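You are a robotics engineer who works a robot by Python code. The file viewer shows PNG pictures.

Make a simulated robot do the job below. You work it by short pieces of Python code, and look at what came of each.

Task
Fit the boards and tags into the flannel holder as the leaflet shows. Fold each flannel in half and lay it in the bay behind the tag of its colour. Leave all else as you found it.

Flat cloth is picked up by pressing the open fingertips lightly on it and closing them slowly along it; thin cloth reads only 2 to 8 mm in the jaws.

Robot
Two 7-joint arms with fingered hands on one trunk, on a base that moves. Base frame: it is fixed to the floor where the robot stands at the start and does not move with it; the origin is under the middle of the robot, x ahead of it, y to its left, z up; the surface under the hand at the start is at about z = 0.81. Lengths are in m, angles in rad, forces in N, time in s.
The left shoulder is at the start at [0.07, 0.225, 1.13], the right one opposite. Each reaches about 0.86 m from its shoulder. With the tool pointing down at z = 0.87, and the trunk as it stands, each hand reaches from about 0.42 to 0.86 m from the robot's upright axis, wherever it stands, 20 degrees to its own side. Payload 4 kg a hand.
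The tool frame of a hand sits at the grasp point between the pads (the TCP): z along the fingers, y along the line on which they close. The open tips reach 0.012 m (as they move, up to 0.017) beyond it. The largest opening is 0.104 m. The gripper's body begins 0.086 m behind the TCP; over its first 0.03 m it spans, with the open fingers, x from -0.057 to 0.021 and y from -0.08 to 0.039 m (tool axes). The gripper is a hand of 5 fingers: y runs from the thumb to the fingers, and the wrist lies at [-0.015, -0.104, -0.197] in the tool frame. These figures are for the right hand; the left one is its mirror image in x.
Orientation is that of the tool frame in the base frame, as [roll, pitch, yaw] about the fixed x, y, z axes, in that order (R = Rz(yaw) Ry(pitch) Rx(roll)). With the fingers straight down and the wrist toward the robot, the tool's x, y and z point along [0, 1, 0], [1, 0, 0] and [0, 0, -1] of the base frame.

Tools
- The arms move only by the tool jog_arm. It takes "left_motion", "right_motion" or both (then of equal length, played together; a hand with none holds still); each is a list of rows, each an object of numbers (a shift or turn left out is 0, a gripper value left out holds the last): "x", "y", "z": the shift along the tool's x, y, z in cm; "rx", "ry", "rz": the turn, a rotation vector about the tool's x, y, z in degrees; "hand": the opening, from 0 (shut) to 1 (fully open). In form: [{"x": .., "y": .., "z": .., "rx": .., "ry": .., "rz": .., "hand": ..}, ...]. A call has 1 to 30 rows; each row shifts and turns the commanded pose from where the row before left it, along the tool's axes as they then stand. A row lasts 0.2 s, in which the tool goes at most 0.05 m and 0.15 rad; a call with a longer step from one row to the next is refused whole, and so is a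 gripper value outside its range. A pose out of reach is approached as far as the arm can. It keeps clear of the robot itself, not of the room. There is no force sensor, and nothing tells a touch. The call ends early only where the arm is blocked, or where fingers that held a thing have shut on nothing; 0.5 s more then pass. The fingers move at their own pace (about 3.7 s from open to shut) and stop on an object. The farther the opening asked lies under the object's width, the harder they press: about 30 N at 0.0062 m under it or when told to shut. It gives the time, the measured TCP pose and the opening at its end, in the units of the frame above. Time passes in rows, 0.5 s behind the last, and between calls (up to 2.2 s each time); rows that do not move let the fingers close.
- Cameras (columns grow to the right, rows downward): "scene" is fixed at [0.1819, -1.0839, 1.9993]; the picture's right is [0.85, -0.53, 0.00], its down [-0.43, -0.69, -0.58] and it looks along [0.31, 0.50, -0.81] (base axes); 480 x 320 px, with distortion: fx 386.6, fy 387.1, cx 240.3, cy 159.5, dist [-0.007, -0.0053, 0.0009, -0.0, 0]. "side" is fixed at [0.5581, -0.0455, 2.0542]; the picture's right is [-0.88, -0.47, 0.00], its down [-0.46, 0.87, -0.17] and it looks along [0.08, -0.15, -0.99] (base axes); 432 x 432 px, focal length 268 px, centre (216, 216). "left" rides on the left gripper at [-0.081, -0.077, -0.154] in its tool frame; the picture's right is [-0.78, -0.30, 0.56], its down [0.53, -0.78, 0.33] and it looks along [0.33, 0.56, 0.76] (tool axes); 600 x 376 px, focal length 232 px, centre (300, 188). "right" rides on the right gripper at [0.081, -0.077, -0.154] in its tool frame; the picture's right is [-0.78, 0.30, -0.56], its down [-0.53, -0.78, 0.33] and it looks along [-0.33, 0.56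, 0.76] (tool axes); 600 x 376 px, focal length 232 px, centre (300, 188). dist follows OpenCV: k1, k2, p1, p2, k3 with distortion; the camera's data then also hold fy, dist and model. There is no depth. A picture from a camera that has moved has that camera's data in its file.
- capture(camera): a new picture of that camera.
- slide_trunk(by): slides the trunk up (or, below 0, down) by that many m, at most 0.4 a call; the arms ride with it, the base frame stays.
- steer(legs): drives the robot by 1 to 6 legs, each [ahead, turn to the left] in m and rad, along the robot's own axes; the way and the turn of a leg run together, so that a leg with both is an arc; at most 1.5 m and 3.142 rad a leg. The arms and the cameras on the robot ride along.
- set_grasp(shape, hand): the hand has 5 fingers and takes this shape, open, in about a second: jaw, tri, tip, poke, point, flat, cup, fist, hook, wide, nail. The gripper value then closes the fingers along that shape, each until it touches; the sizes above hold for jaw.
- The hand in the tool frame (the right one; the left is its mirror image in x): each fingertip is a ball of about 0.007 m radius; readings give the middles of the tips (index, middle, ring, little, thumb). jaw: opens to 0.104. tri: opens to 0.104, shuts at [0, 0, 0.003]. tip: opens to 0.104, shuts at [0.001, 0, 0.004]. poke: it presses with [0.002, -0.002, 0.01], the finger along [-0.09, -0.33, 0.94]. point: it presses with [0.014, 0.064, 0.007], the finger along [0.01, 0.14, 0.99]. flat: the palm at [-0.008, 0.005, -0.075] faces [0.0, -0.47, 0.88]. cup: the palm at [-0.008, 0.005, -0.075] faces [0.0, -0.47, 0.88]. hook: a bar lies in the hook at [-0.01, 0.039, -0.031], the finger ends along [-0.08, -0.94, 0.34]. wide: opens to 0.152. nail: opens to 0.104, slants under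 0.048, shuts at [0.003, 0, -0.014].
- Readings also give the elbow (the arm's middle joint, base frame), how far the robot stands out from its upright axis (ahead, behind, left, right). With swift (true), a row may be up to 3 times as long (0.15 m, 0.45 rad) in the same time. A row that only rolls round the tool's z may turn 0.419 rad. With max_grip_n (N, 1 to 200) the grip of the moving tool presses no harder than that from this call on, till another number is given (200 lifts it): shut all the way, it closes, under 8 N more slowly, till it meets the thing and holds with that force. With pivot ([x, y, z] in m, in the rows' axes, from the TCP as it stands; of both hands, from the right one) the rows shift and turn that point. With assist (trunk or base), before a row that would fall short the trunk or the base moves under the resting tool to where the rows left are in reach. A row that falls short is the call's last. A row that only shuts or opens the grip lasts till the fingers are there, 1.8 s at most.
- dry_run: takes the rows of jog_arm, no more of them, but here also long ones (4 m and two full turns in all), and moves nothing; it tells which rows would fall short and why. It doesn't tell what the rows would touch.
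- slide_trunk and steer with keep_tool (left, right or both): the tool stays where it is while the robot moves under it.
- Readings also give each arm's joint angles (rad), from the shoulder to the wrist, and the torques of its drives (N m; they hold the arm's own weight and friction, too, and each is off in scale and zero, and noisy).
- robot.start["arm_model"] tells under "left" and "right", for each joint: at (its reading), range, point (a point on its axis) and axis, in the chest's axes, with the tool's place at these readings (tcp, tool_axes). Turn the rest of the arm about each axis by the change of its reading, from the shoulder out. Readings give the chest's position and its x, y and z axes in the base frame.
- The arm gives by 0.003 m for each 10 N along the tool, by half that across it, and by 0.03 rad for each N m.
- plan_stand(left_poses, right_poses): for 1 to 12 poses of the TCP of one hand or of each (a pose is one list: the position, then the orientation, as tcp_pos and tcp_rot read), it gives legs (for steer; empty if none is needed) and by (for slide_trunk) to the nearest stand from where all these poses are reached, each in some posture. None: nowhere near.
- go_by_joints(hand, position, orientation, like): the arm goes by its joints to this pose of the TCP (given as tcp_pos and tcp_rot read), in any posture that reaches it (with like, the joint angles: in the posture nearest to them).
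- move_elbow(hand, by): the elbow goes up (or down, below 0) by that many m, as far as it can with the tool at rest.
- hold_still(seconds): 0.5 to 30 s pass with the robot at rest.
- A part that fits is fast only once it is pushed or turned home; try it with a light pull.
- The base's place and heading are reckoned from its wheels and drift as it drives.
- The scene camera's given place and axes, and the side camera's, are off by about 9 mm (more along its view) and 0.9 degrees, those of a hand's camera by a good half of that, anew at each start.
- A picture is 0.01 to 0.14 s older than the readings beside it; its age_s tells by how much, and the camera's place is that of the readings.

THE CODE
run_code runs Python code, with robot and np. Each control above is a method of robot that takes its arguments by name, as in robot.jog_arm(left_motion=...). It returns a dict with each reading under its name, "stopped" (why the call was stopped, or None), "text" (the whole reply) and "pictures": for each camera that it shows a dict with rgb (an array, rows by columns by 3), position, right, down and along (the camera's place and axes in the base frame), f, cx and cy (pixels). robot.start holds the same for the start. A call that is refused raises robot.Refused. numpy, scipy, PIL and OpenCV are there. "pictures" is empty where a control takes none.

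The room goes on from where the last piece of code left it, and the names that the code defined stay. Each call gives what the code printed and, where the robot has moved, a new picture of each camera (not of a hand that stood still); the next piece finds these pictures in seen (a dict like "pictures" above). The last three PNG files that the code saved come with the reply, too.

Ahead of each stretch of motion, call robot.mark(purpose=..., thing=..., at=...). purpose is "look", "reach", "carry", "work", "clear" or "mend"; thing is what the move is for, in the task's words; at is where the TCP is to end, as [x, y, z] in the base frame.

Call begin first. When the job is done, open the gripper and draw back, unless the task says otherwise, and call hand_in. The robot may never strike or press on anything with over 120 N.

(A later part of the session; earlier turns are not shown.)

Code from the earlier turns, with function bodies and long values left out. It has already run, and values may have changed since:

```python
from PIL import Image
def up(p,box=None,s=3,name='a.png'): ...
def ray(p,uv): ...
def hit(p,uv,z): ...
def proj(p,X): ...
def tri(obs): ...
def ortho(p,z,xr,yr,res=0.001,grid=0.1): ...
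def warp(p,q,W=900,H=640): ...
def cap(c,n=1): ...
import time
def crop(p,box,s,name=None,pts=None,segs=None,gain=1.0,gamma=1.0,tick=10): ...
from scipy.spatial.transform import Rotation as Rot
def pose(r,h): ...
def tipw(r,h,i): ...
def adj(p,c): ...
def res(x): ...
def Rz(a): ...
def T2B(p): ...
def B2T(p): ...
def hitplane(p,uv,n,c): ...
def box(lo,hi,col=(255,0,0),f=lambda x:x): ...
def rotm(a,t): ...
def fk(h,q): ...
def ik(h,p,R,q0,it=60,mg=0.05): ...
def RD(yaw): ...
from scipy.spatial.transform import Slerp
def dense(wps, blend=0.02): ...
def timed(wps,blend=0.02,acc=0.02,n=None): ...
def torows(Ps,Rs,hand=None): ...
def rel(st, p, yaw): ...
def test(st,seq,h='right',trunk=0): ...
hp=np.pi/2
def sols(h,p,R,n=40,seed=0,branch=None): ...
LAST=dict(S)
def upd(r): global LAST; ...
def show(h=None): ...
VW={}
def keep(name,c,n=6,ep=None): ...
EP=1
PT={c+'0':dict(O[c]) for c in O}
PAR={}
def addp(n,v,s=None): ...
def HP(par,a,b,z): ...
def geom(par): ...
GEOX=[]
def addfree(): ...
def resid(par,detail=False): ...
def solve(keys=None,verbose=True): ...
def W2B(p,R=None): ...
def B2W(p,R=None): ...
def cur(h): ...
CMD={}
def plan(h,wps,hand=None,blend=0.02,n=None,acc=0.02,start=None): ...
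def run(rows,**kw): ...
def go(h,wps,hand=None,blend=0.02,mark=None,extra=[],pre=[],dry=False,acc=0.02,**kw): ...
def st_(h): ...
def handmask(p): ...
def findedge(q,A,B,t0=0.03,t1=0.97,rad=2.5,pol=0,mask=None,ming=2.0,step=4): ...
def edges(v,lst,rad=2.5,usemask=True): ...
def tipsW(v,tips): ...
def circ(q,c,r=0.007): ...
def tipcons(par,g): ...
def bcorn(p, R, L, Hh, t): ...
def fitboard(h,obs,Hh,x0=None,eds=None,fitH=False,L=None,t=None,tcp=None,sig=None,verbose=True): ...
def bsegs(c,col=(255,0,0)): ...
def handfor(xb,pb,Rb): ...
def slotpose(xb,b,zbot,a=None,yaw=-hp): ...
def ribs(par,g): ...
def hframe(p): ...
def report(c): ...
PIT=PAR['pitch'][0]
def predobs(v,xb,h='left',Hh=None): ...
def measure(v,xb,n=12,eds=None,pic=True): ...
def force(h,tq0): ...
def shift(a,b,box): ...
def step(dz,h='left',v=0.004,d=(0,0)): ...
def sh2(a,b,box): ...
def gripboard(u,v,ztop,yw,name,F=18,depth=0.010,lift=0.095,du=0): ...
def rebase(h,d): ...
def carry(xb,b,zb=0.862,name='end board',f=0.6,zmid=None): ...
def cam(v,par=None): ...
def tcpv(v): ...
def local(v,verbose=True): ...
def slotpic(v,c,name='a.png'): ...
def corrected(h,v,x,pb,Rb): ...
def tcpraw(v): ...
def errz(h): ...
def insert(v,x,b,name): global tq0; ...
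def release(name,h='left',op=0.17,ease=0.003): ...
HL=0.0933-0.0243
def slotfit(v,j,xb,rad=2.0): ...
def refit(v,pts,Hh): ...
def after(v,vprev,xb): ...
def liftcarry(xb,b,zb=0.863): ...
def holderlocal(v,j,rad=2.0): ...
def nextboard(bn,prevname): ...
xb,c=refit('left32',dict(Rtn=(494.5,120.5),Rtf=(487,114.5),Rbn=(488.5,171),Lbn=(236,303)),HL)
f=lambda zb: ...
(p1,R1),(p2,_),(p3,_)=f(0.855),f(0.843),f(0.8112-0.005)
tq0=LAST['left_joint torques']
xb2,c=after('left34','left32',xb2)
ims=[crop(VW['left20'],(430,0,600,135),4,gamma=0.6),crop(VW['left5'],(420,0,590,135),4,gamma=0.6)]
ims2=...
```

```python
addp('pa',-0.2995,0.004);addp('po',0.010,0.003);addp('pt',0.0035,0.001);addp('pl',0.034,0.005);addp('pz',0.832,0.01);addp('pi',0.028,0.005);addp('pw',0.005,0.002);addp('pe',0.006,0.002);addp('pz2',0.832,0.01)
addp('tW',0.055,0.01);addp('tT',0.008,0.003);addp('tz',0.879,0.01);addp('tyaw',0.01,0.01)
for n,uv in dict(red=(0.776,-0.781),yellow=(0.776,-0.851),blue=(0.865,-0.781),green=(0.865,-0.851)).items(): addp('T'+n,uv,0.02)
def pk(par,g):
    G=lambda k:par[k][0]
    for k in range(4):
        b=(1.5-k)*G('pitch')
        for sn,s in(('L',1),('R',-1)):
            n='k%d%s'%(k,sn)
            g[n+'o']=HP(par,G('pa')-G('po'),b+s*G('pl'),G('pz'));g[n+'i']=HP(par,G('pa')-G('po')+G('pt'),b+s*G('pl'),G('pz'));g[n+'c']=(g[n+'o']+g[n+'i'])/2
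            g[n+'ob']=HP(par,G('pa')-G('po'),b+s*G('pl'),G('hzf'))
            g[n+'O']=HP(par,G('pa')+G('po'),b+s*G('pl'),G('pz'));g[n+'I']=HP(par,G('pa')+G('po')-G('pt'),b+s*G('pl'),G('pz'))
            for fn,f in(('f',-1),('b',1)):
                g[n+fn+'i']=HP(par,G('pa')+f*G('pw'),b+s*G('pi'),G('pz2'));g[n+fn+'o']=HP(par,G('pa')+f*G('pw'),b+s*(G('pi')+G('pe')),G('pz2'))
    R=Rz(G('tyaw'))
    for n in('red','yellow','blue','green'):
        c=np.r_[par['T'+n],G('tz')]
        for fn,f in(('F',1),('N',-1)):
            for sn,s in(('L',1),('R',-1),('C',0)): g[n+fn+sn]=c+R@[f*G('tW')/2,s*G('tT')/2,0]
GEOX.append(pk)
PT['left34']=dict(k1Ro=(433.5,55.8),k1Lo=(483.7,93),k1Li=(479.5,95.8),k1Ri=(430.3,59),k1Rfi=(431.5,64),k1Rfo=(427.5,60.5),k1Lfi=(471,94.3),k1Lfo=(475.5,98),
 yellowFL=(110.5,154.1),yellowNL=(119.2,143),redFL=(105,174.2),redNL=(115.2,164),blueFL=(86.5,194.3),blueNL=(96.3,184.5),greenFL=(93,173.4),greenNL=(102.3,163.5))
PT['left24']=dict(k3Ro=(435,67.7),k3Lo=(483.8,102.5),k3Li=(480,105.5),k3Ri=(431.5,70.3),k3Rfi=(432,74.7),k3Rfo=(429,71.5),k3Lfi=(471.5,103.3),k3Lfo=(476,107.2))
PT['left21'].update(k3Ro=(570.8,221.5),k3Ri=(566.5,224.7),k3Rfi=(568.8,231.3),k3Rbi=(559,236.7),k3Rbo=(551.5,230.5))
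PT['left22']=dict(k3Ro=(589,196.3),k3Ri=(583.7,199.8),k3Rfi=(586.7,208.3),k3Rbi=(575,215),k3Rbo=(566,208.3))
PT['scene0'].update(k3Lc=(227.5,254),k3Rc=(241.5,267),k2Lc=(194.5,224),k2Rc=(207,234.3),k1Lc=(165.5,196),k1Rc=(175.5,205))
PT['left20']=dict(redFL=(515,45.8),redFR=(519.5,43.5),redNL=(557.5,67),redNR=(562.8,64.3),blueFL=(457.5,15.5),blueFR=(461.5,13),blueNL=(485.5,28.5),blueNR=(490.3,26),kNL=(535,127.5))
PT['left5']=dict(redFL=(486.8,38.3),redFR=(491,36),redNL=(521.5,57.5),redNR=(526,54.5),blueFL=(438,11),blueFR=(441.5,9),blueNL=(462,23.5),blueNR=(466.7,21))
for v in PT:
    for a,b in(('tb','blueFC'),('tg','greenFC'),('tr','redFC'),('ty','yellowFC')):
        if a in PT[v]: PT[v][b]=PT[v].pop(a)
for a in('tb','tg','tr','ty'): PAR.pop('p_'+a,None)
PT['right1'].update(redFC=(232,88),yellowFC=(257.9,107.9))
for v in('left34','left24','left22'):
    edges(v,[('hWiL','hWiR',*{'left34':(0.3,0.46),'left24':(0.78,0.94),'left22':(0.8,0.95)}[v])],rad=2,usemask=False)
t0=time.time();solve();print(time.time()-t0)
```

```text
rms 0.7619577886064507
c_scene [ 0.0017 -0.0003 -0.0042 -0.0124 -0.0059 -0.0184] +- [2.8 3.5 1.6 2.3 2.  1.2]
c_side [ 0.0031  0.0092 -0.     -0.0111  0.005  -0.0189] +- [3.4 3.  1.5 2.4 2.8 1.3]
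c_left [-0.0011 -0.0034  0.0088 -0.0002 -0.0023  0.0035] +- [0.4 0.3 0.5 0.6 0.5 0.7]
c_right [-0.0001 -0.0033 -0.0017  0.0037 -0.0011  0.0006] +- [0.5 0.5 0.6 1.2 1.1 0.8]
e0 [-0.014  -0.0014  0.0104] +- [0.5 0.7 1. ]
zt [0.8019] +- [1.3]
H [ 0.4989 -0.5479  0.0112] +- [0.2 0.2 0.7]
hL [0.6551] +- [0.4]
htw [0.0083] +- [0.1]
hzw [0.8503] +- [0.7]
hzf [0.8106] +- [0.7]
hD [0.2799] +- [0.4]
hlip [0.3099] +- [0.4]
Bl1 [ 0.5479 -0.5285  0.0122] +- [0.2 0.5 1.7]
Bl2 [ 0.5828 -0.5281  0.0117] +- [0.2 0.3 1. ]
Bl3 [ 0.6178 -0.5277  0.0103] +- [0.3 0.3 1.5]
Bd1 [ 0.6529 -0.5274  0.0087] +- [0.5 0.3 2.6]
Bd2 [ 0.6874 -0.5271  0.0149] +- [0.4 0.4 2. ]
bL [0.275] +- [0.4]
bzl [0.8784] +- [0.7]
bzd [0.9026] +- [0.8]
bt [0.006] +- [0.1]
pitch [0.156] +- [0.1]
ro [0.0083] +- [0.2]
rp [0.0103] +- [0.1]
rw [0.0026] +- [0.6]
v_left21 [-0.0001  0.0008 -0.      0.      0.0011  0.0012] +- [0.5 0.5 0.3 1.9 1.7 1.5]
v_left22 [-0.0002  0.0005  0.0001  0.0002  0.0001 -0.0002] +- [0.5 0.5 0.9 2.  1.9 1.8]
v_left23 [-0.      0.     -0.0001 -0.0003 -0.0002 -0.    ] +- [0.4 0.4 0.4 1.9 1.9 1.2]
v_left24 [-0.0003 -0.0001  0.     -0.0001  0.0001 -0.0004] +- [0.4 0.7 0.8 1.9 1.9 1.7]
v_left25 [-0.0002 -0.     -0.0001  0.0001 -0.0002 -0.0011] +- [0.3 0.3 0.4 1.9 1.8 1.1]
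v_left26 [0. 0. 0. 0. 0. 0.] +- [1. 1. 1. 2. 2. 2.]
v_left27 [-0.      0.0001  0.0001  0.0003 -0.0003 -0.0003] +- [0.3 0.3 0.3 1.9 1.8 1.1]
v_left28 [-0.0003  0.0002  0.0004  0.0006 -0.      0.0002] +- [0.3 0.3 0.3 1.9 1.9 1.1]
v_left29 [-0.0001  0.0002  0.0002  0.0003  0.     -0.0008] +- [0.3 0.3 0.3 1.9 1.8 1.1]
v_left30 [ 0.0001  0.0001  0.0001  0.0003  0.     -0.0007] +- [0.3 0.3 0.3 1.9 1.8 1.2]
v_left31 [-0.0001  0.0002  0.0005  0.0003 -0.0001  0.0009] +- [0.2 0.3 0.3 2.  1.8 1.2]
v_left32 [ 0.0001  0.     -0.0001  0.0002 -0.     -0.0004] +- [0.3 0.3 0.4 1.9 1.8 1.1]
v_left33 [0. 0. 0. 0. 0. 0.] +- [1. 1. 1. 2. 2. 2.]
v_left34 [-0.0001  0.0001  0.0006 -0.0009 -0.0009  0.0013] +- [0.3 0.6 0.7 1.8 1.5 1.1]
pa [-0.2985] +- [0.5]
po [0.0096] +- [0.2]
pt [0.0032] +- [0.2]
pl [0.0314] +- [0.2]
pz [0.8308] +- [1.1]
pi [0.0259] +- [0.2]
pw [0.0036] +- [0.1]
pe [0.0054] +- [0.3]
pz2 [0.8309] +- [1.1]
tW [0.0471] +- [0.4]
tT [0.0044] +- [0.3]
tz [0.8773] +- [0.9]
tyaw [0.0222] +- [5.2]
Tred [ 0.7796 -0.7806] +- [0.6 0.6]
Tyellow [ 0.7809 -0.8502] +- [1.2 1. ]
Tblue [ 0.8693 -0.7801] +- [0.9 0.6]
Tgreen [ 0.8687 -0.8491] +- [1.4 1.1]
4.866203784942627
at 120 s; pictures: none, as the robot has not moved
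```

```python
PIT=PAR['pitch'][0]
PHI=np.radians(22)
def RT_(yaw,phi=None): return RD(yaw)@Rot.from_rotvec([0,PHI if phi is None else phi,0]).as_matrix()
def stand():
    c=B2W(LAST['chest position']);ax=B2W(LAST['chest axes'][0])-B2W([0,0,0]);return np.array([c[0],c[1],np.arctan2(ax[1],ax[0])])
print(stand(),np.degrees(stand()[2]))
def asif(st,p,R):
    "pose as the arm would need it now, were the robot standing at st"
    s0=stand();M=Rz(s0[2]-st[2]);return M@(np.array(p)-[st[0],st[1],0])+[s0[0],s0[1],0],M@R
def drytest(h,seq):
    W=[pose(LAST,h)]+[W2B(*asif(*s)) for s in seq]
    rows=torows(np.array([w[0] for w in W]),np.array([w[1] for w in W]))
    return robot.dry_run(**{h+'_motion':rows})['text'].split('\n')[0]
s0=stand();hd=np.radians(10);line=lambda d:np.array([s0[0]+d*np.cos(hd),s0[1]+d*np.sin(hd),hd])
for n,k,df,db in(('red',0,0.06,-0.18),('yellow',1,0.05,-0.2),('blue',2,0.145,-0.23),('green',3,0.135,-0.27)):
    T=PAR['T'+n];Rg=RT_(-hp+0.011);Rp=RT_(0.011);pp=HP(PAR,-0.2985,(1.5-k)*PIT,0.868)
    print(n,drytest('right',[(line(df),(T[0],T[1],0.95),Rg),(line(df),(T[0],T[1],0.868),Rg),(line(df),(T[0],T[1],0.95),Rg),(line(db),pp+[0,0,0.08],Rp),(line(db),pp,Rp)]))
    for nm,st,p,R in(('rack',line(df),(T[0],T[1],0.868),Rg),('pocket',line(db),pp,Rp)):
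        M=Rz(-st[2]);s_=sols('right',M@(np.array(p)-[st[0],st[1],0.05]),M@R,n=12);print('  ',nm,[(round(a[0],2),a[1].round(2),a[2].round(2)) for a in s_[:2]])
print({k:PAR[k] for k in('p_lTR','p_lBR','p_tFR','p_tNR')})
```

```text
[-0.0275 -0.5734  0.0177] 1.0125972345571292
red every row is in reach
   rack [(np.float64(0.57), array([ 1.53,  0.47, -2.  ,  1.04, -2.09,  1.43, -0.54]), array([ 0.37, -0.36,  1.11])), (np.float64(0.55), array([ 1.5 ,  0.48, -1.93,  1.04, -2.14,  1.46, -0.56]), array([ 0.37, -0.36,  1.1 ]))]
   pocket [(np.float64(0.26), array([ 1.31, -0.14, -1.77,  1.62, -2.58,  1.43, -0.93]), array([ 0.38, -0.16,  1.04])), (np.float64(0.26), array([ 1.32, -0.14, -1.77,  1.62, -2.58,  1.42, -0.93]), array([ 0.38, -0.16,  1.05]))]
yellow every row is in reach
   rack [(np.float64(0.63), array([ 1.51,  0.59, -1.94,  1.02, -2.15,  1.37, -0.65]), array([ 0.35, -0.39,  1.1 ])), (np.float64(0.51), array([ 1.36,  0.61, -1.63,  1.02, -2.36,  1.47, -0.73]), array([ 0.34, -0.4 ,  1.07]))]
   pocket [(np.float64(0.28), array([ 1.57,  0.24, -2.04,  2.08, -2.59,  1.29, -0.68]), array([ 0.39, -0.29,  1.12])), (np.float64(0.25), array([ 1.48,  0.28, -1.95,  2.08, -2.62,  1.34, -0.77]), array([ 0.39, -0.3 ,  1.09]))]
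blue every row is in reach
   rack [(np.float64(0.57), array([ 1.5 ,  0.49, -1.93,  1.01, -2.14,  1.43, -0.59]), array([ 0.37, -0.36,  1.1 ])), (np.float64(0.56), array([ 1.54,  0.48, -2.01,  1.02, -2.08,  1.4 , -0.57]), array([ 0.37, -0.36,  1.11]))]
   pocket [(np.float64(0.11), array([ 1.23,  0.88, -1.72,  2.3 , -2.75,  1.19, -1.17]), array([ 0.28, -0.47,  1.05])), (np.float64(0.11), array([ 1.24,  0.88, -1.73,  2.3 , -2.75,  1.19, -1.16]), array([ 0.28, -0.47,  1.05]))]
green every row is in reach
   rack [(np.float64(0.63), array([ 1.5 ,  0.6 , -1.94,  0.99, -2.15,  1.35, -0.68]), array([ 0.35, -0.4 ,  1.1 ])), (np.float64(0.51), array([ 1.36,  0.62, -1.63,  0.99, -2.35,  1.44, -0.76]), array([ 0.34, -0.4 ,  1.07]))]
   pocket [(np.float64(0.29), array([ 1.28,  1.35, -1.75,  2.23, -2.57,  0.73, -1.53]), array([ 0.16, -0.54,  1.1 ])), (np.float64(0.29), array([ 0.75,  1.34, -1.18,  2.23, -2.52,  0.8 , -1.68]), array([ 0.14, -0.54,  1.07]))]
{'p_lTR': array([ 0.8813, -0.6273,  1.0643]), 'p_lBR': array([ 0.729 , -0.6301,  0.8061]), 'p_tFR': array([ 0.9373, -0.9288,  0.8017]), 'p_tNR': array([ 0.1633, -0.9416,  0.8008])}
at 120 s; pictures: scene, side
```

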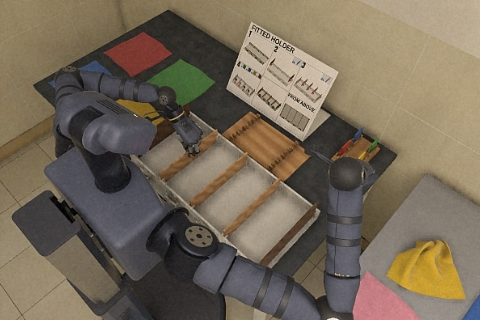

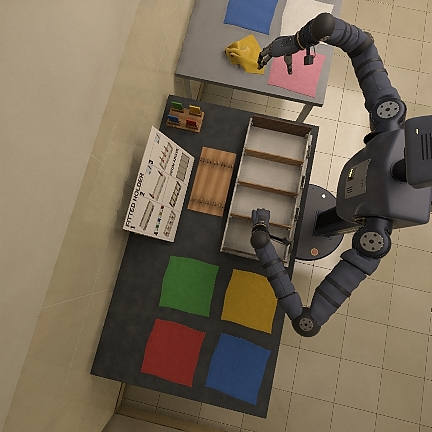

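```python
pre=release('divider',op=0.25,ease=0.004); run({'left':pre[:2]})
pc,Rc=B2W(*CMD['left'])
go('left',[(np.r_[pc[:2],0.96],Rc,0.025),((0.415,-0.115,0.99),-hp,0.045)],blend=0.03,mark=('clear','divider'))
keep('left35','left',8)
def drive(legs,mark):
    global EP
    robot.mark(purpose=mark[0],thing=mark[1],at=[float(a) for a in W2B(mark[2])])
    r=upd(robot.steer(legs=legs));CMD.clear()
    e=PAR.get('e%d'%EP,np.zeros(3));EP+=1;addp('e%d'%EP,e,[0.012,0.008,0.015]);s=stand();print('stand',s[:2],np.degrees(s[2]).round(2),'t',LAST['t'])
    return r
T=PAR['Tred']
drive([[0.062,np.radians(9)]],('reach','red tag',(T[0],T[1],0.868)))
upd(robot.set_grasp(shape='tri',hand='right'))
Rg=RT_(-hp+0.011)
r=go('right',[((T[0]-0.02,T[1],0.97),Rg,0.045),((T[0]-0.0013,T[1],0.915),Rg,0.02)],hand=0.22,blend=0.03,mark=('reach','red tag'))
print(LAST['right_fingertips'])
keep('right36','right',12);keep('left36','left',8)
def tagsegs(g,names=('red','yellow','blue','green'),col=(255,0,0)):
    o=[]
    for n in names:
        P4=[g[n+k] for k in('FL','FR','NR','NL')];o+=[(P4[i],P4[(i+1)%4],col) for i in range(4)]
    return o
g=geom(PAR)
crop(cam('right36'),(0,100,420,376),3.2,'a.png',gamma=0.7,segs=tagsegs(g))
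HS=lambda g:[(g[a],g[b],(255,0,0)) for a,b in(('hBL','hBR'),('hWiL','hWiR'),('hFL','hFR'),('hFL','hBfL'))]+[(g['k%dLo'%k],g['k%dRo'%k],(0,255,0)) for k in range(4)]
crop(cam('left36'),(150,0,600,376),2.8,'b.png',gamma=0.6,segs=HS(g),tick=20)
```

```text
12 rows; err mm [-0.7 -0.4  0.7] rot deg [-0.32 -0.17 -0.07]
left [ 0.4143 -0.1154  0.9907] yaw -90.07 open 0.0272 q [1.29, 1.361, -1.197, 1.403, 2.149, -1.632, -1.511] tq [10.64, 6.29, 3.9, 0.65, 0.66, -0.11, -0.1] elb [ 0.12 -0.03  1.16] chest z 1.1791 t 123.5
stand [ 0.0344 -0.5679] 10.05 t 125.1
18 rows; err mm [-0.  -0.5  0.3] rot deg [-0.3   0.11 -0.19]
right [ 0.7783 -0.7812  0.9153] yaw -89.56 open 0.0219 q [1.361, 0.539, -1.471, 1.131, -2.44, 1.709, -0.705] tq [18.37, 0.7, 5.32, 0.83, -0.9, 0.15, -0.01] elb [ 0.45 -0.88  1.12] chest z 1.18 t 130.1
[[0.0091, 0.0189, 0.0034], [-0.0088, 0.0182, 0.0045], [-0.0247, -0.0069, -0.0549], [-0.0355, -0.0073, -0.061], [0.0005, -0.0202, 0.004]]
at 130 s; pictures: scene, right, left, side, a.png, b.png
```

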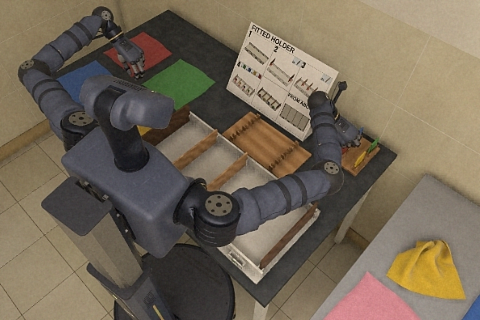

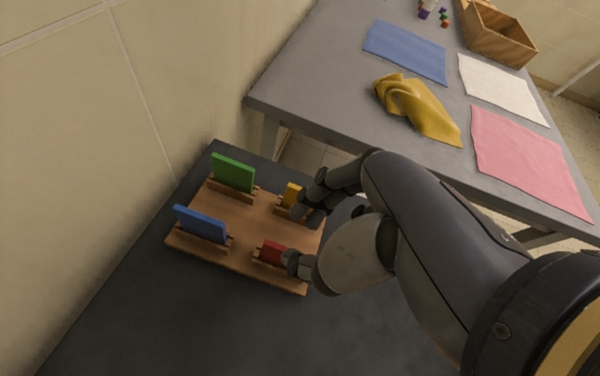

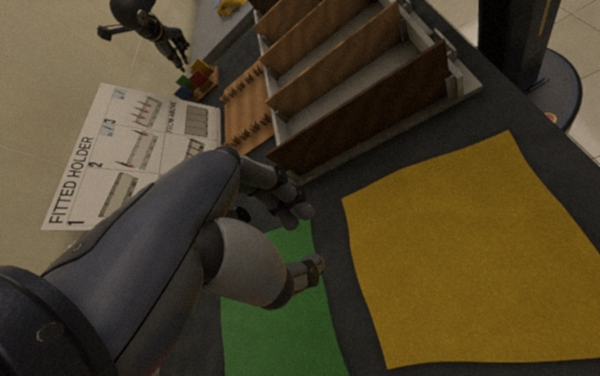

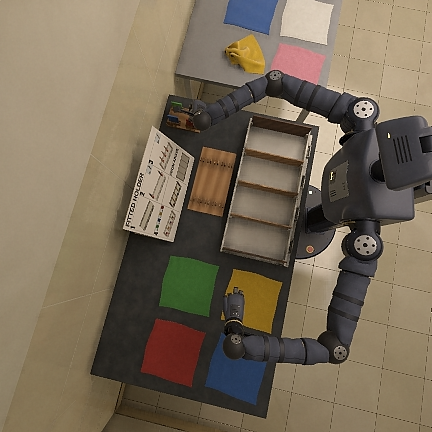

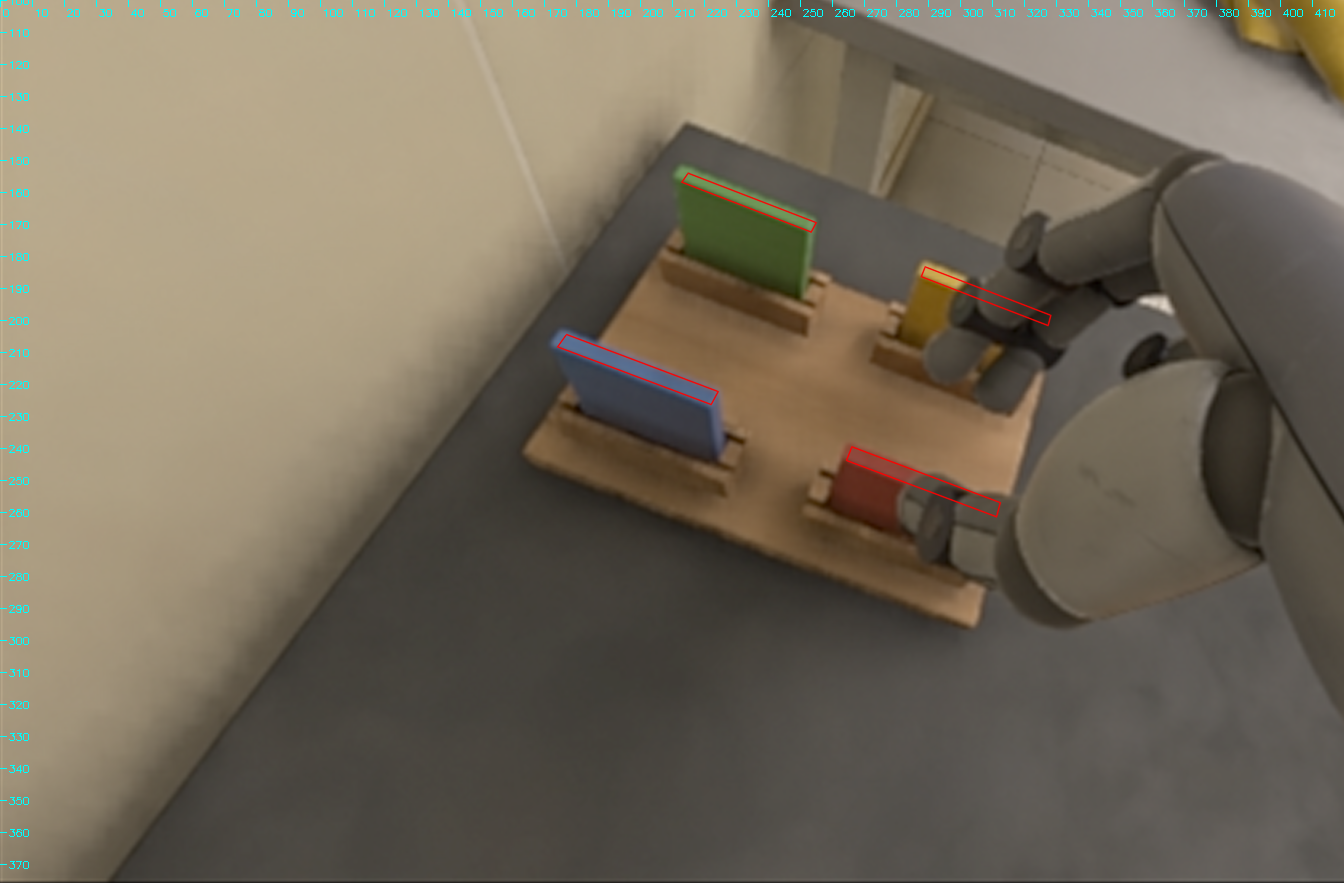

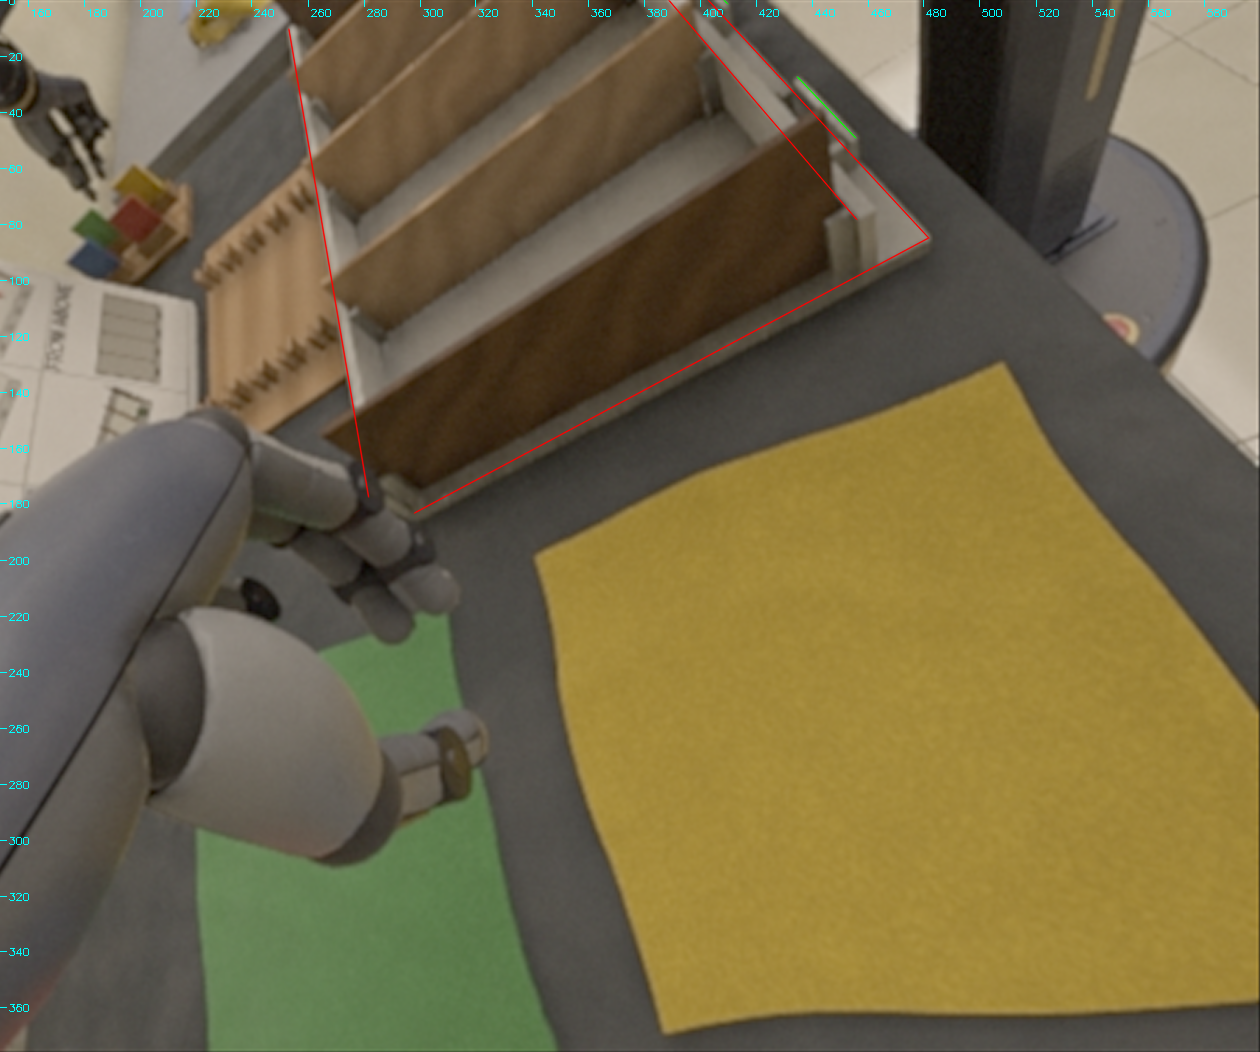

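```python
PT['right36']=dict(blueFL=(171.7,207.2),blueFR=(175.3,202.3),blueNL=(222.5,227),blueNR=(224.7,222),greenFL=(210.3,155.7),greenFR=(212.5,151.3),greenNL=(253.5,172.5),greenNR=(255.3,168.2),redFL=(263.5,243.5),redFR=(265.3,238.8),yellowFL=(286,186),yellowFR=(288,181.5),kFL=(163.4,241),kNL=(305.5,293),tFR=(214.5,138))
PT['left36']=dict(hFL=(483,84.8),yNR=(508.3,129),yFR=(340.5,198.2),yFL=(387,369.5))
edges('left36',[('hBL','hBR',0.3,0.95),('hWiL','hWiR',0.08,0.2),('hFL','hFR',0.2,0.33)],rad=2)
addp('v_right36',np.zeros(6),[0.0007]*3+[0.002]*3);addp('v_left36',np.zeros(6),[0.0007]*3+[0.002]*3)
def frozen(): return [k for k in PAR if not(k.startswith('v_left') and int(k[6:])<34 and k[6:] not in('21','22','24'))]
solve(frozen(),verbose=False)
for k in('c_right','c_left','e2','v_right36','tW','tT','tz','tyaw','Tred','Tyellow','Tblue','Tgreen','H','pa'): print(k,PAR[k])
print(resid(PAR,True)['right36'])
def griptag(n,v,F=15,d=0.008):
    T=PAR['T'+n];off=tcpraw(v)[0]-tcpv(v)[0];Rg=RT_(-hp+0.011)
    p=np.array([T[0]-0.0013,T[1],PAR['tz'][0]-d])+off
    go('right',[(p,Rg,0.012)],mark=('reach',n+' tag'),extra=[{'hand':0.0},{}],max_grip_n=F)
    print(LAST['right_fingertips'])
    if LAST['right_opening']>0.009 or abs(errz('right'))>2: print('check');return False
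    go('right',[(p+[0,0,0.025],Rg,0.01),(p+[-0.01,0,0.085],Rg,0.03)],mark=('carry',n+' tag'),blend=0.004)
    print(LAST['right_fingertips']);return True
griptag('red','right36')
keep('right37','right',12)
crop(cam('right37'),(220,160,380,340),6,'a.png',gamma=0.7)
```

```text
c_right [-0.0003 -0.003  -0.0019  0.0043 -0.0002  0.0009]
c_left [-0.0012 -0.0034  0.0087 -0.0001 -0.0023  0.0034]
e2 [ 0.0009  0.0005 -0.0017]
v_right36 [-0.      0.0004 -0.001   0.0008  0.001  -0.0007]
tW [0.0482]
tT [0.0048]
tz [0.8777]
tyaw [0.0158]
Tred [ 0.7794 -0.7805]
Tyellow [ 0.7811 -0.85  ]
Tblue [ 0.8691 -0.7801]
Tgreen [ 0.869  -0.8493]
H [ 0.4989 -0.548   0.0112]
pa [-0.2987]
{'blueFR': [0.2, 1.0], 'greenFR': [0.9, 1.2], 'kNL': [-0.6, 2.9]}
6 rows; err mm [ 0.5 -0.6  0.6] rot deg [-0.3  -0.01 -0.17]
right [ 0.7786 -0.7817  0.8712] yaw -89.54 open 0.0 q [1.3, 0.51, -1.494, 1.068, -2.463, 1.632, -0.674] tq [18.75, -0.53, 5.21, 0.64, -0.65, 0.21, -0.05] elb [ 0.45 -0.87  1.1 ] chest z 1.1799 t 133.2
[[0.0102, 0.0085, 0.0036], [-0.0095, 0.0068, 0.0047], [-0.0254, -0.0071, -0.0619], [-0.0363, -0.0083, -0.0667], [0.0005, -0.0077, 0.0027]]
6 rows; err mm [-0.  -0.   0.6] rot deg [-0.3  -0.01 -0.17]
right [ 0.7681 -0.781   0.9562] yaw -89.54 open 0.0 q [1.445, 0.579, -1.497, 1.222, -2.375, 1.778, -0.7] tq [18.62, -0.39, 5.58, 0.11, -0.88, 0.27, -0.1] elb [ 0.45 -0.89  1.14] chest z 1.1795 t 134.9
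[[0.0089, 0.0069, 0.0041], [-0.0095, 0.0068, 0.0047], [-0.0251, -0.0055, -0.0658], [-0.0368, -0.0043, -0.0713], [0.0005, -0.0077, 0.0027]]
at 135 s; pictures: scene, right, side, a.png
```

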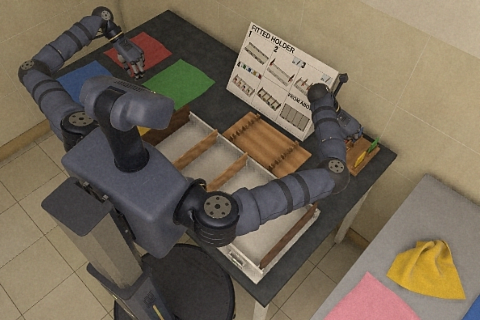

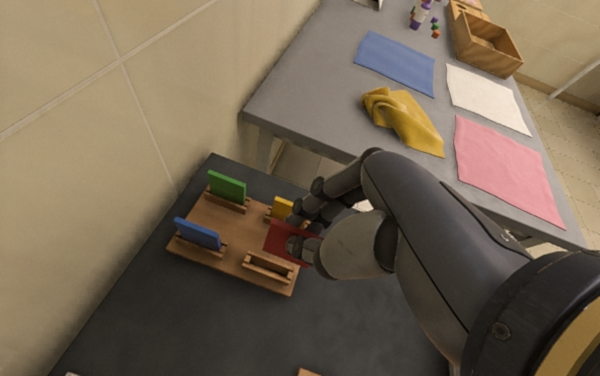

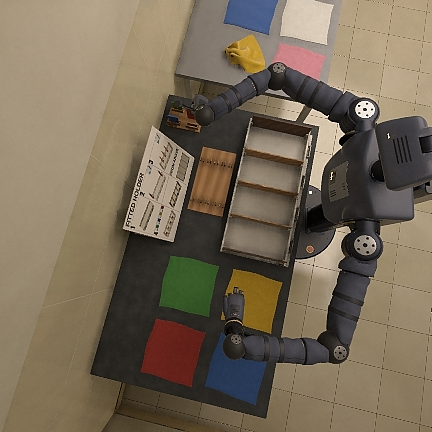

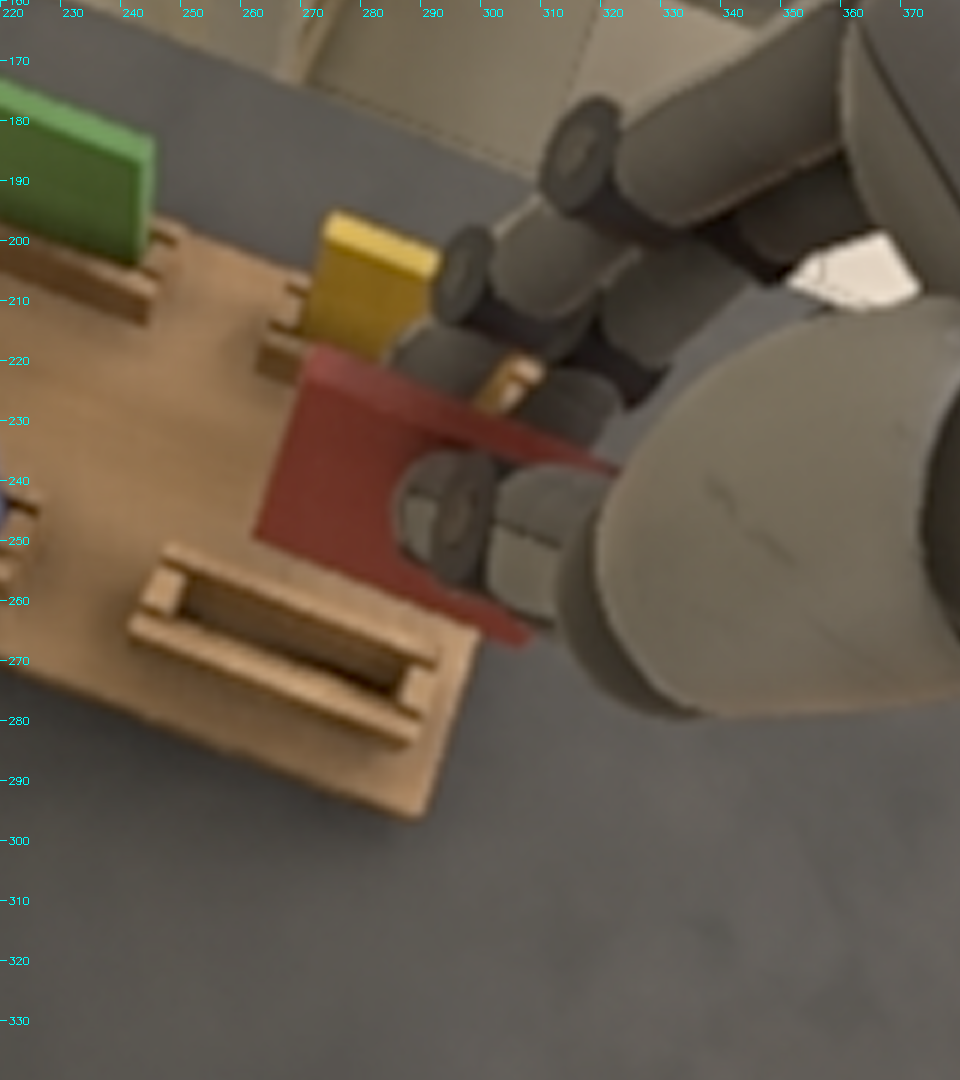

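```python
TW,TT,THt=0.0485,0.006,0.066
def fittag(obs,x0,eds=None,v=None,sig=None,fitH=False):
    return fitboard('right',obs,THt,x0=x0,eds=eds,L=TW,t=TT,tcp=tcpv(v),sig=sig or [0.002,0.0015,0.002,0.15,0.08,0.1],fitH=fitH)
Rin=Rot.from_rotvec([0,-PHI,0]).as_matrix();xt0=np.r_[Rin@[0.0013,0,-0.007],0,-PHI,0]
xt,c=fittag({'right37':dict(Lbn=(261.7,249.7),Rbn=(307.3,268),Ltn=(270,222.5),Ltf=(272.5,216.7))},xt0,v='right37',eds={'right37':[('Lbn','Rbn',0.05,0.95),('Ltn','Lbn',0.1,0.9),('Ltf','Rtf',0.3,0.9)]},fitH=True)
print(xt0,c['Lbn'],c['Ltn'])
def pocketpose(x,k,zb,da=0): return handfor(x,HP(PAR,PAR['pa'][0]+da,(1.5-k)*PIT,zb+x[6]),RD(PAR['H'][2]))
def topocket(x,k,n,back,zb=0.842):
    p1,R1=pocketpose(x,k,zb,-0.002)
    drive([[back,0]],('carry',n+' tag',p1))
    p0,R0=cur('right');pm=p1+[0.01,0,0.07]
    pm2=p0+0.3*(pm-p0);pm2[2]=0.97;Rm=Slerp([0,1],Rot.from_matrix([R0,R1]))(0.3).as_matrix()
    return go('right',[(pm2,Rm,0.045),(pm,R1,0.045),(p1+[0,0,0.03],R1,0.03),(p1,R1,0.012)],blend=0.02,acc=0.012,mark=('carry',n+' tag'))
def pksegs(g,k,col=(0,255,0)):
    n='k%d'%k;return [(g[n+a],g[n+b],col) for a,b in(('Lo','Ro'),('Li','Ri'),('LO','RO'),('Lfi','Lbi'),('Rfi','Rbi'),('Lo','Lob'),('Ro','Rob'))]
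def tagpic(v,k,x,name='a.png',c=None):
    g=geom(PAR);q=cam(v);P_,R_=tcpv(v);c=c or bcorn(P_+R_@x[:3],R_@Rot.from_rotvec(x[3:6]).as_matrix(),TW,x[6],TT)
    sg=bsegs(c)+pksegs(g,k)+[(g[a],g[b],(0,255,255)) for a,b in(('hWiL','hWiR'),('hWoL','hWoR'),('hFL','hFR'),('hBL','hBR'))]
    a=crop(q,(240,205,340,300),7,gamma=0.8);b=crop(q,(240,205,340,300),7,gamma=0.8,segs=sg);d=crop(q,(0,60,467,340),3,gamma=0.8,segs=sg,tick=20)[:,:1400]
    Image.fromarray(np.vstack([np.hstack([a,b]),d])).save(name)
r=topocket(xt,0,'red',-0.24)
keep('right38','right',12);keep('left38','left',12)
tagpic('right38',0,xt)
g=geom(PAR);P_,R_=tcpv('right38');c=bcorn(P_+R_@xt[:3],R_@Rot.from_rotvec(xt[3:6]).as_matrix(),TW,xt[6],TT)
crop(cam('left38'),(150,0,400,200),5,'b.png',gamma=0.6,segs=bsegs(c)+HS(g))
```

```text
pos mm [ 3.8  0.4 -6.4] rot deg [  2.34 -22.08   1.44] H 0.0615 sd [0.6 0.8 1.6] [1.52 0.5  0.61] res [-0.   0.1 -0.3  0.4  0.   1.   0.4  0.3  0.   0.1 -0.5  0.2  0.4 -0.1]
[ 0.0038  0.     -0.006   0.     -0.384   0.    ] [ 0.7935 -0.7762  0.9022] [ 0.7936 -0.7787  0.9636]
stand [-0.1977 -0.6075] 10.1 t 137.2
20 rows; err mm [-0.2  0.1  0.5] rot deg [-0.04 -0.02 -0.16]
right [ 0.1953 -0.3184  0.8966] yaw 1.44 open 0.0 q [1.285, -0.145, -1.682, 1.681, -2.639, 1.536, -0.993] tq [14.06, -2.9, 6.58, 1.79, -0.94, 0.08, -0.08] elb [ 0.2  -0.7   1.09] chest z 1.1794 t 141.6
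at 142 s; pictures: scene, right, left, side, a.png, b.png
```

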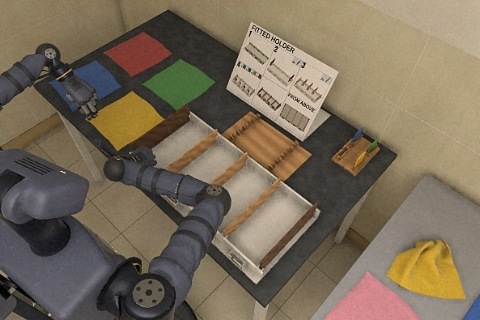

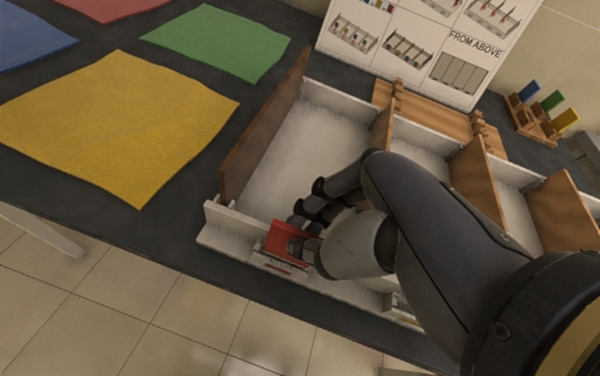

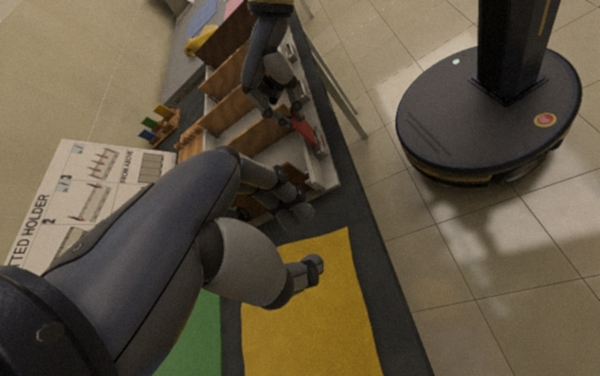

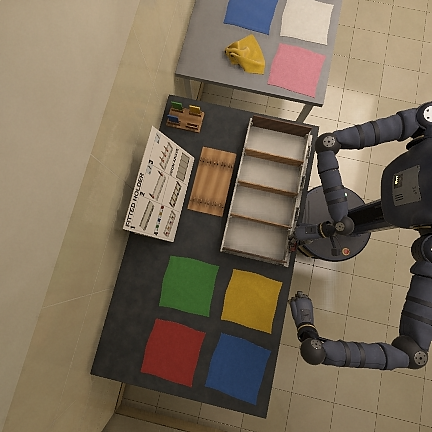

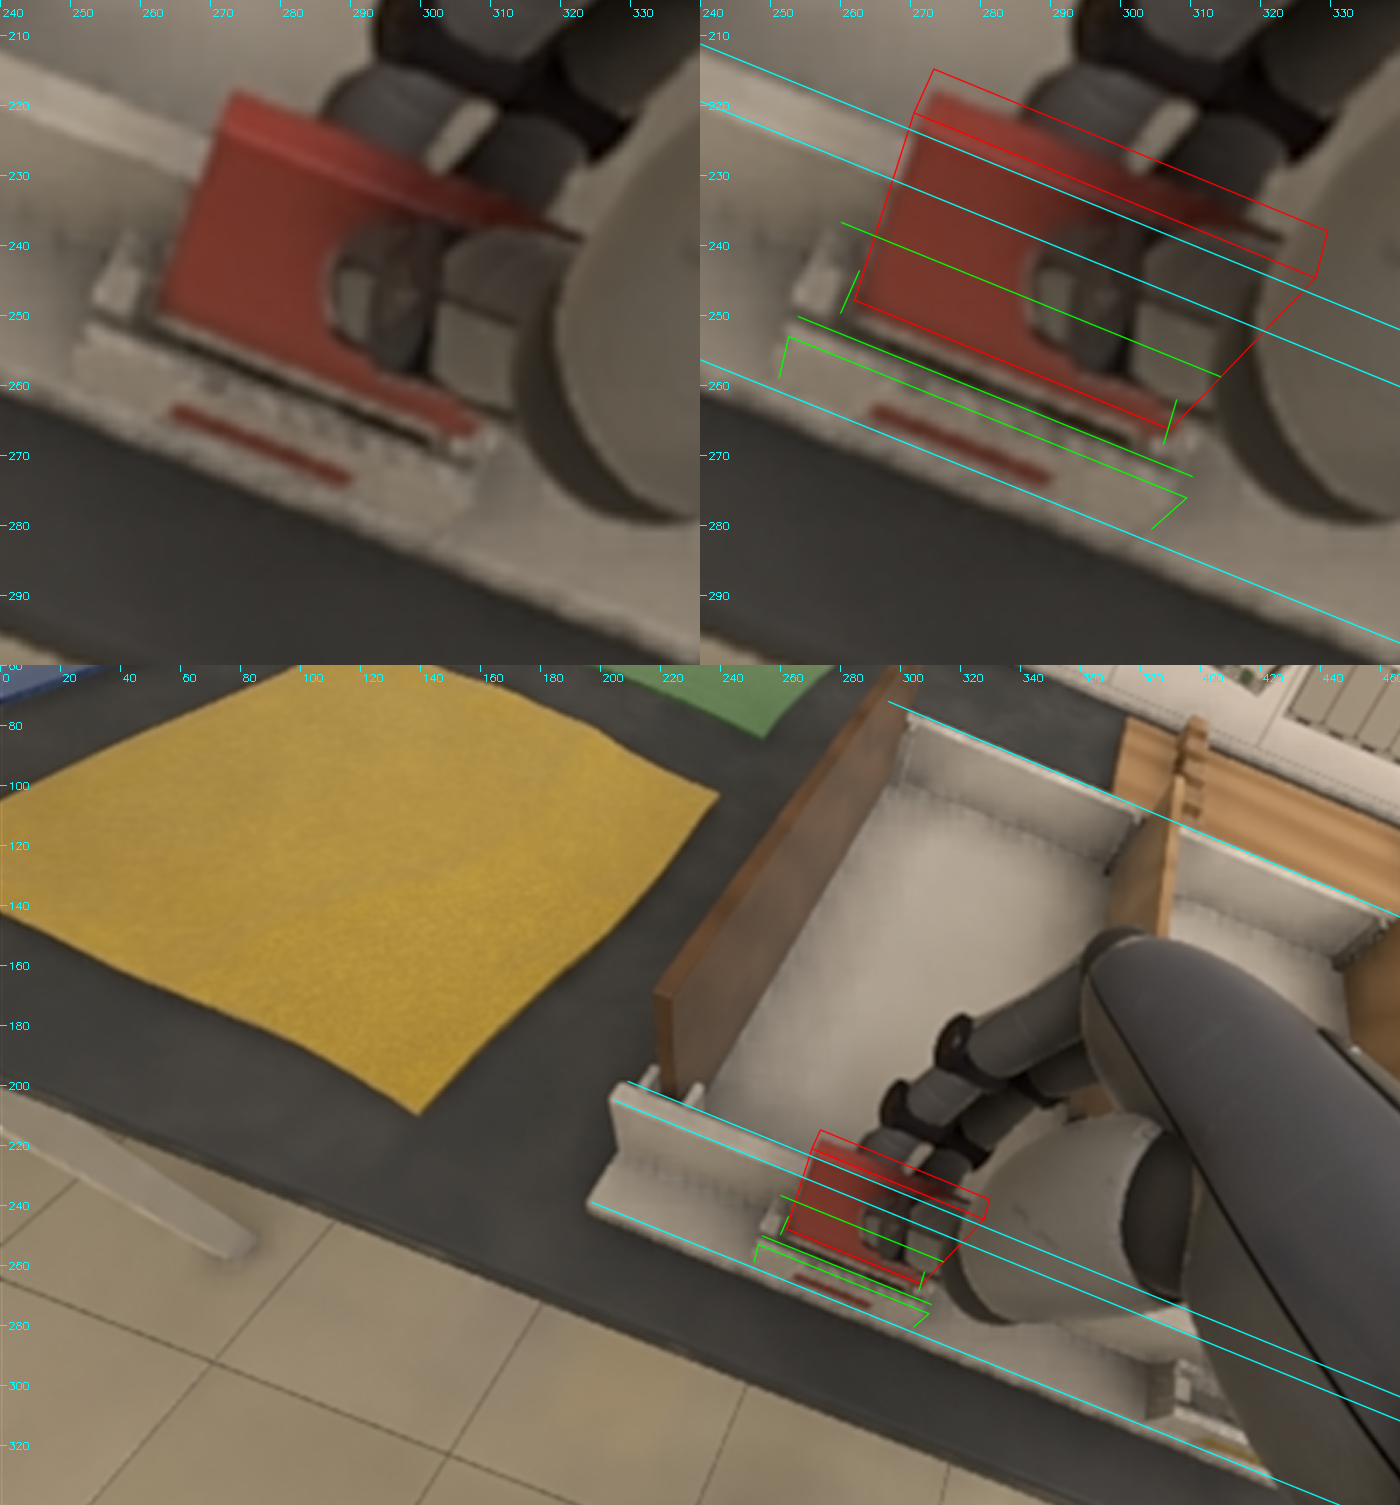

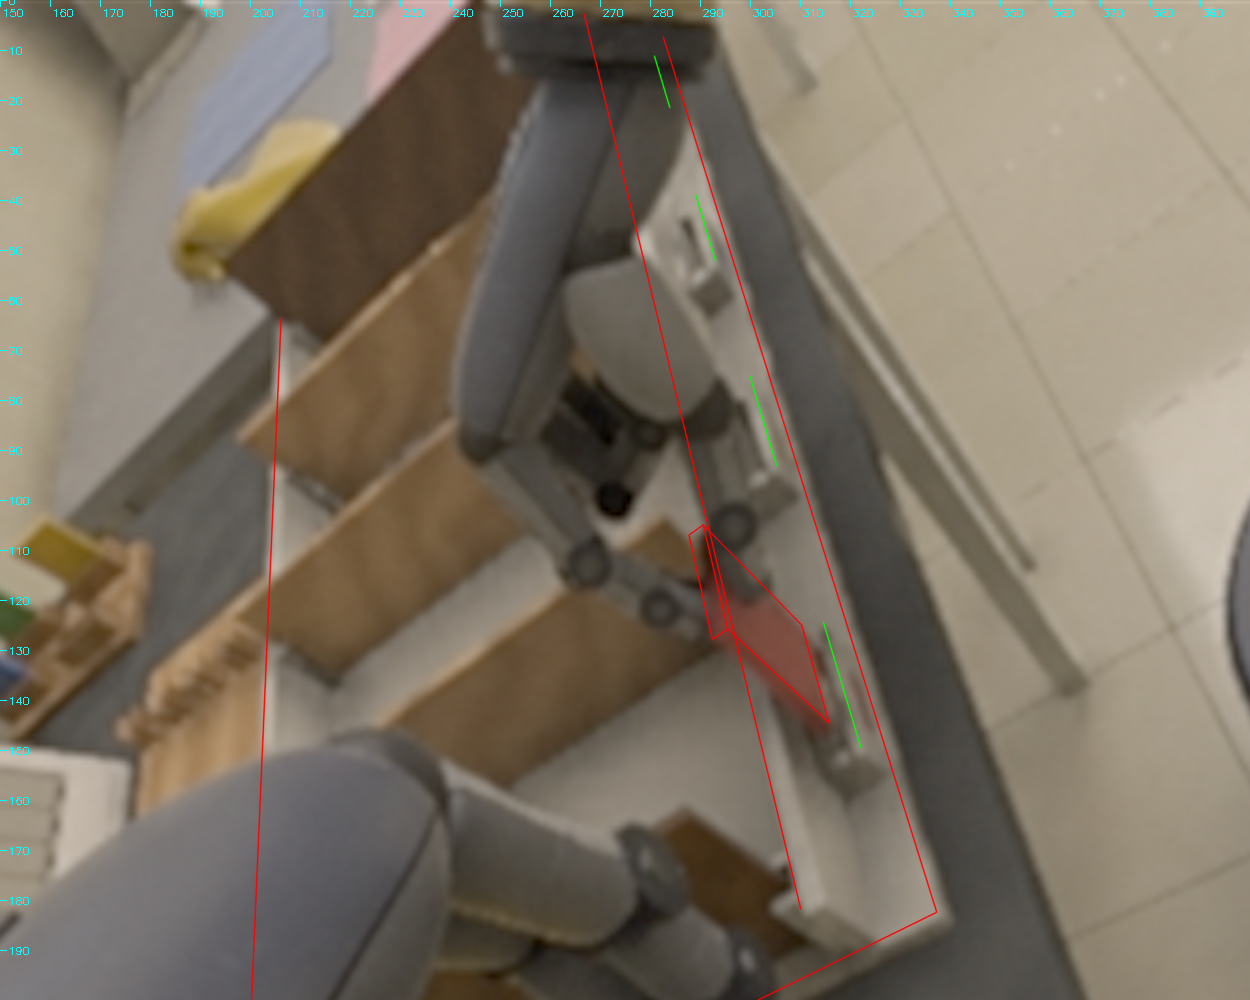

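```python
PT['right38']=dict(hFL=(195.3,240.3),hWoL=(203.3,204),k0Lo=(252,253),k0Lfi=(257.8,249.8),yNR=(139.7,210),yFR=(240,103),gNR=(254.7,84.7))
PT['left38']=dict(hFL=(340,184),k0Lo=(323.3,150.5),k0Ro=(315.3,125),k1Lo=(306,94),k1Ro=(300.5,75),hBR=(205,63))
for v in('right38','left38'): addp('v_'+v,np.zeros(6),[0.0007]*3+[0.002]*3)
solve(['e3','v_right38','v_left38'],verbose=False)
edges('right38',[('hWiL','hWiR',0.045,0.09),('hWoL','hWoR',0.01,0.09),('hBL','hBR',0.04,0.23),('lBL','lBR',0.05,0.2)],rad=1.5)
edges('left38',[('hFL','hFR',0.02,0.8),('hBL','hBR',0.3,0.7)],rad=1.5)
solve(frozen(),verbose=False)
for k in('c_right','e3','v_right38','v_left38','pa','pz','pi','pl'): print(k,PAR[k])
d=resid(PAR,True);print(d['right38'],d['left38'])
xt,c=fittag({'right38':dict(Lbn=(262.7,249.8),Rbn=(307.3,267.5),Ltn=(271,224),Ltf=(273.7,217.7)),'left38':dict(Lbn=(316,145.5),Rbn=(310,125))},xt0,v='right38',eds={'right38':[('Lbn','Rbn',0.05,0.95),('Ltn','Lbn',0.1,0.9),('Ltf','Rtf',0.05,0.7)],'left38':[('Ltf','Lbf',0.1,0.6),('Rtn','Rbn',0.6,0.95)]},fitH=True)
def treport(c,k):
    print({n:(hframe((c[n+'n']+c[n+'f'])/2)-[PAR['pa'][0],(1.5-k)*PIT,0]).round(4).tolist() for n in('Lb','Rb','Lt','Rt')},'pz',PAR['pz'],'pi',PAR['pi'])
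treport(c,0);tagpic('right38',0,xt)
g=geom(PAR);crop(cam('left38'),(280,95,345,190),10,'b.png',gamma=0.6,segs=bsegs(c)+pksegs(g,0))
```

```text
c_right [-0.0008 -0.0029 -0.0017  0.0045  0.0003  0.0013]
e3 [ 0.0033 -0.0018 -0.0037]
v_right38 [-0.0006  0.0009 -0.0001  0.0012 -0.0009  0.0002]
v_left38 [ 0.0006 -0.0009 -0.      0.0018  0.0018  0.0001]
pa [-0.2986]
pz [0.831]
pi [0.0259]
pl [0.0314]
{'hWoL': [-0.5, 1.2], 'lBL-lBR': [0.31, 0.47]} {'hFL-hFR': [0.51, 0.18]}
miss left38 ('Ltf', 'Lbf', 0.1, 0.6)
miss left38 ('Rtn', 'Rbn', 0.6, 0.95)
pos mm [ 2.9 -1.3 -5.6] rot deg [  2.94 -21.98   1.24] H 0.0631 sd [0.7 0.9 1.8] [1.09 0.72 0.68] res [-1.4  1.6 -0.8  2.2 -0.5 -0.2 -0.4 -0.2  2.7 -1.1  3.   0.1  0.5  0.7  0.1  0.5  0.   0. ]
{'Lb': [-0.0034, 0.0221, 0.8396], 'Rb': [-0.0034, -0.0264, 0.8395], 'Lt': [-0.0029, 0.022, 0.9027], 'Rt': [-0.0029, -0.0265, 0.9026]} pz [0.831] pi [0.0259]
at 142 s; pictures: a.png, b.png
```

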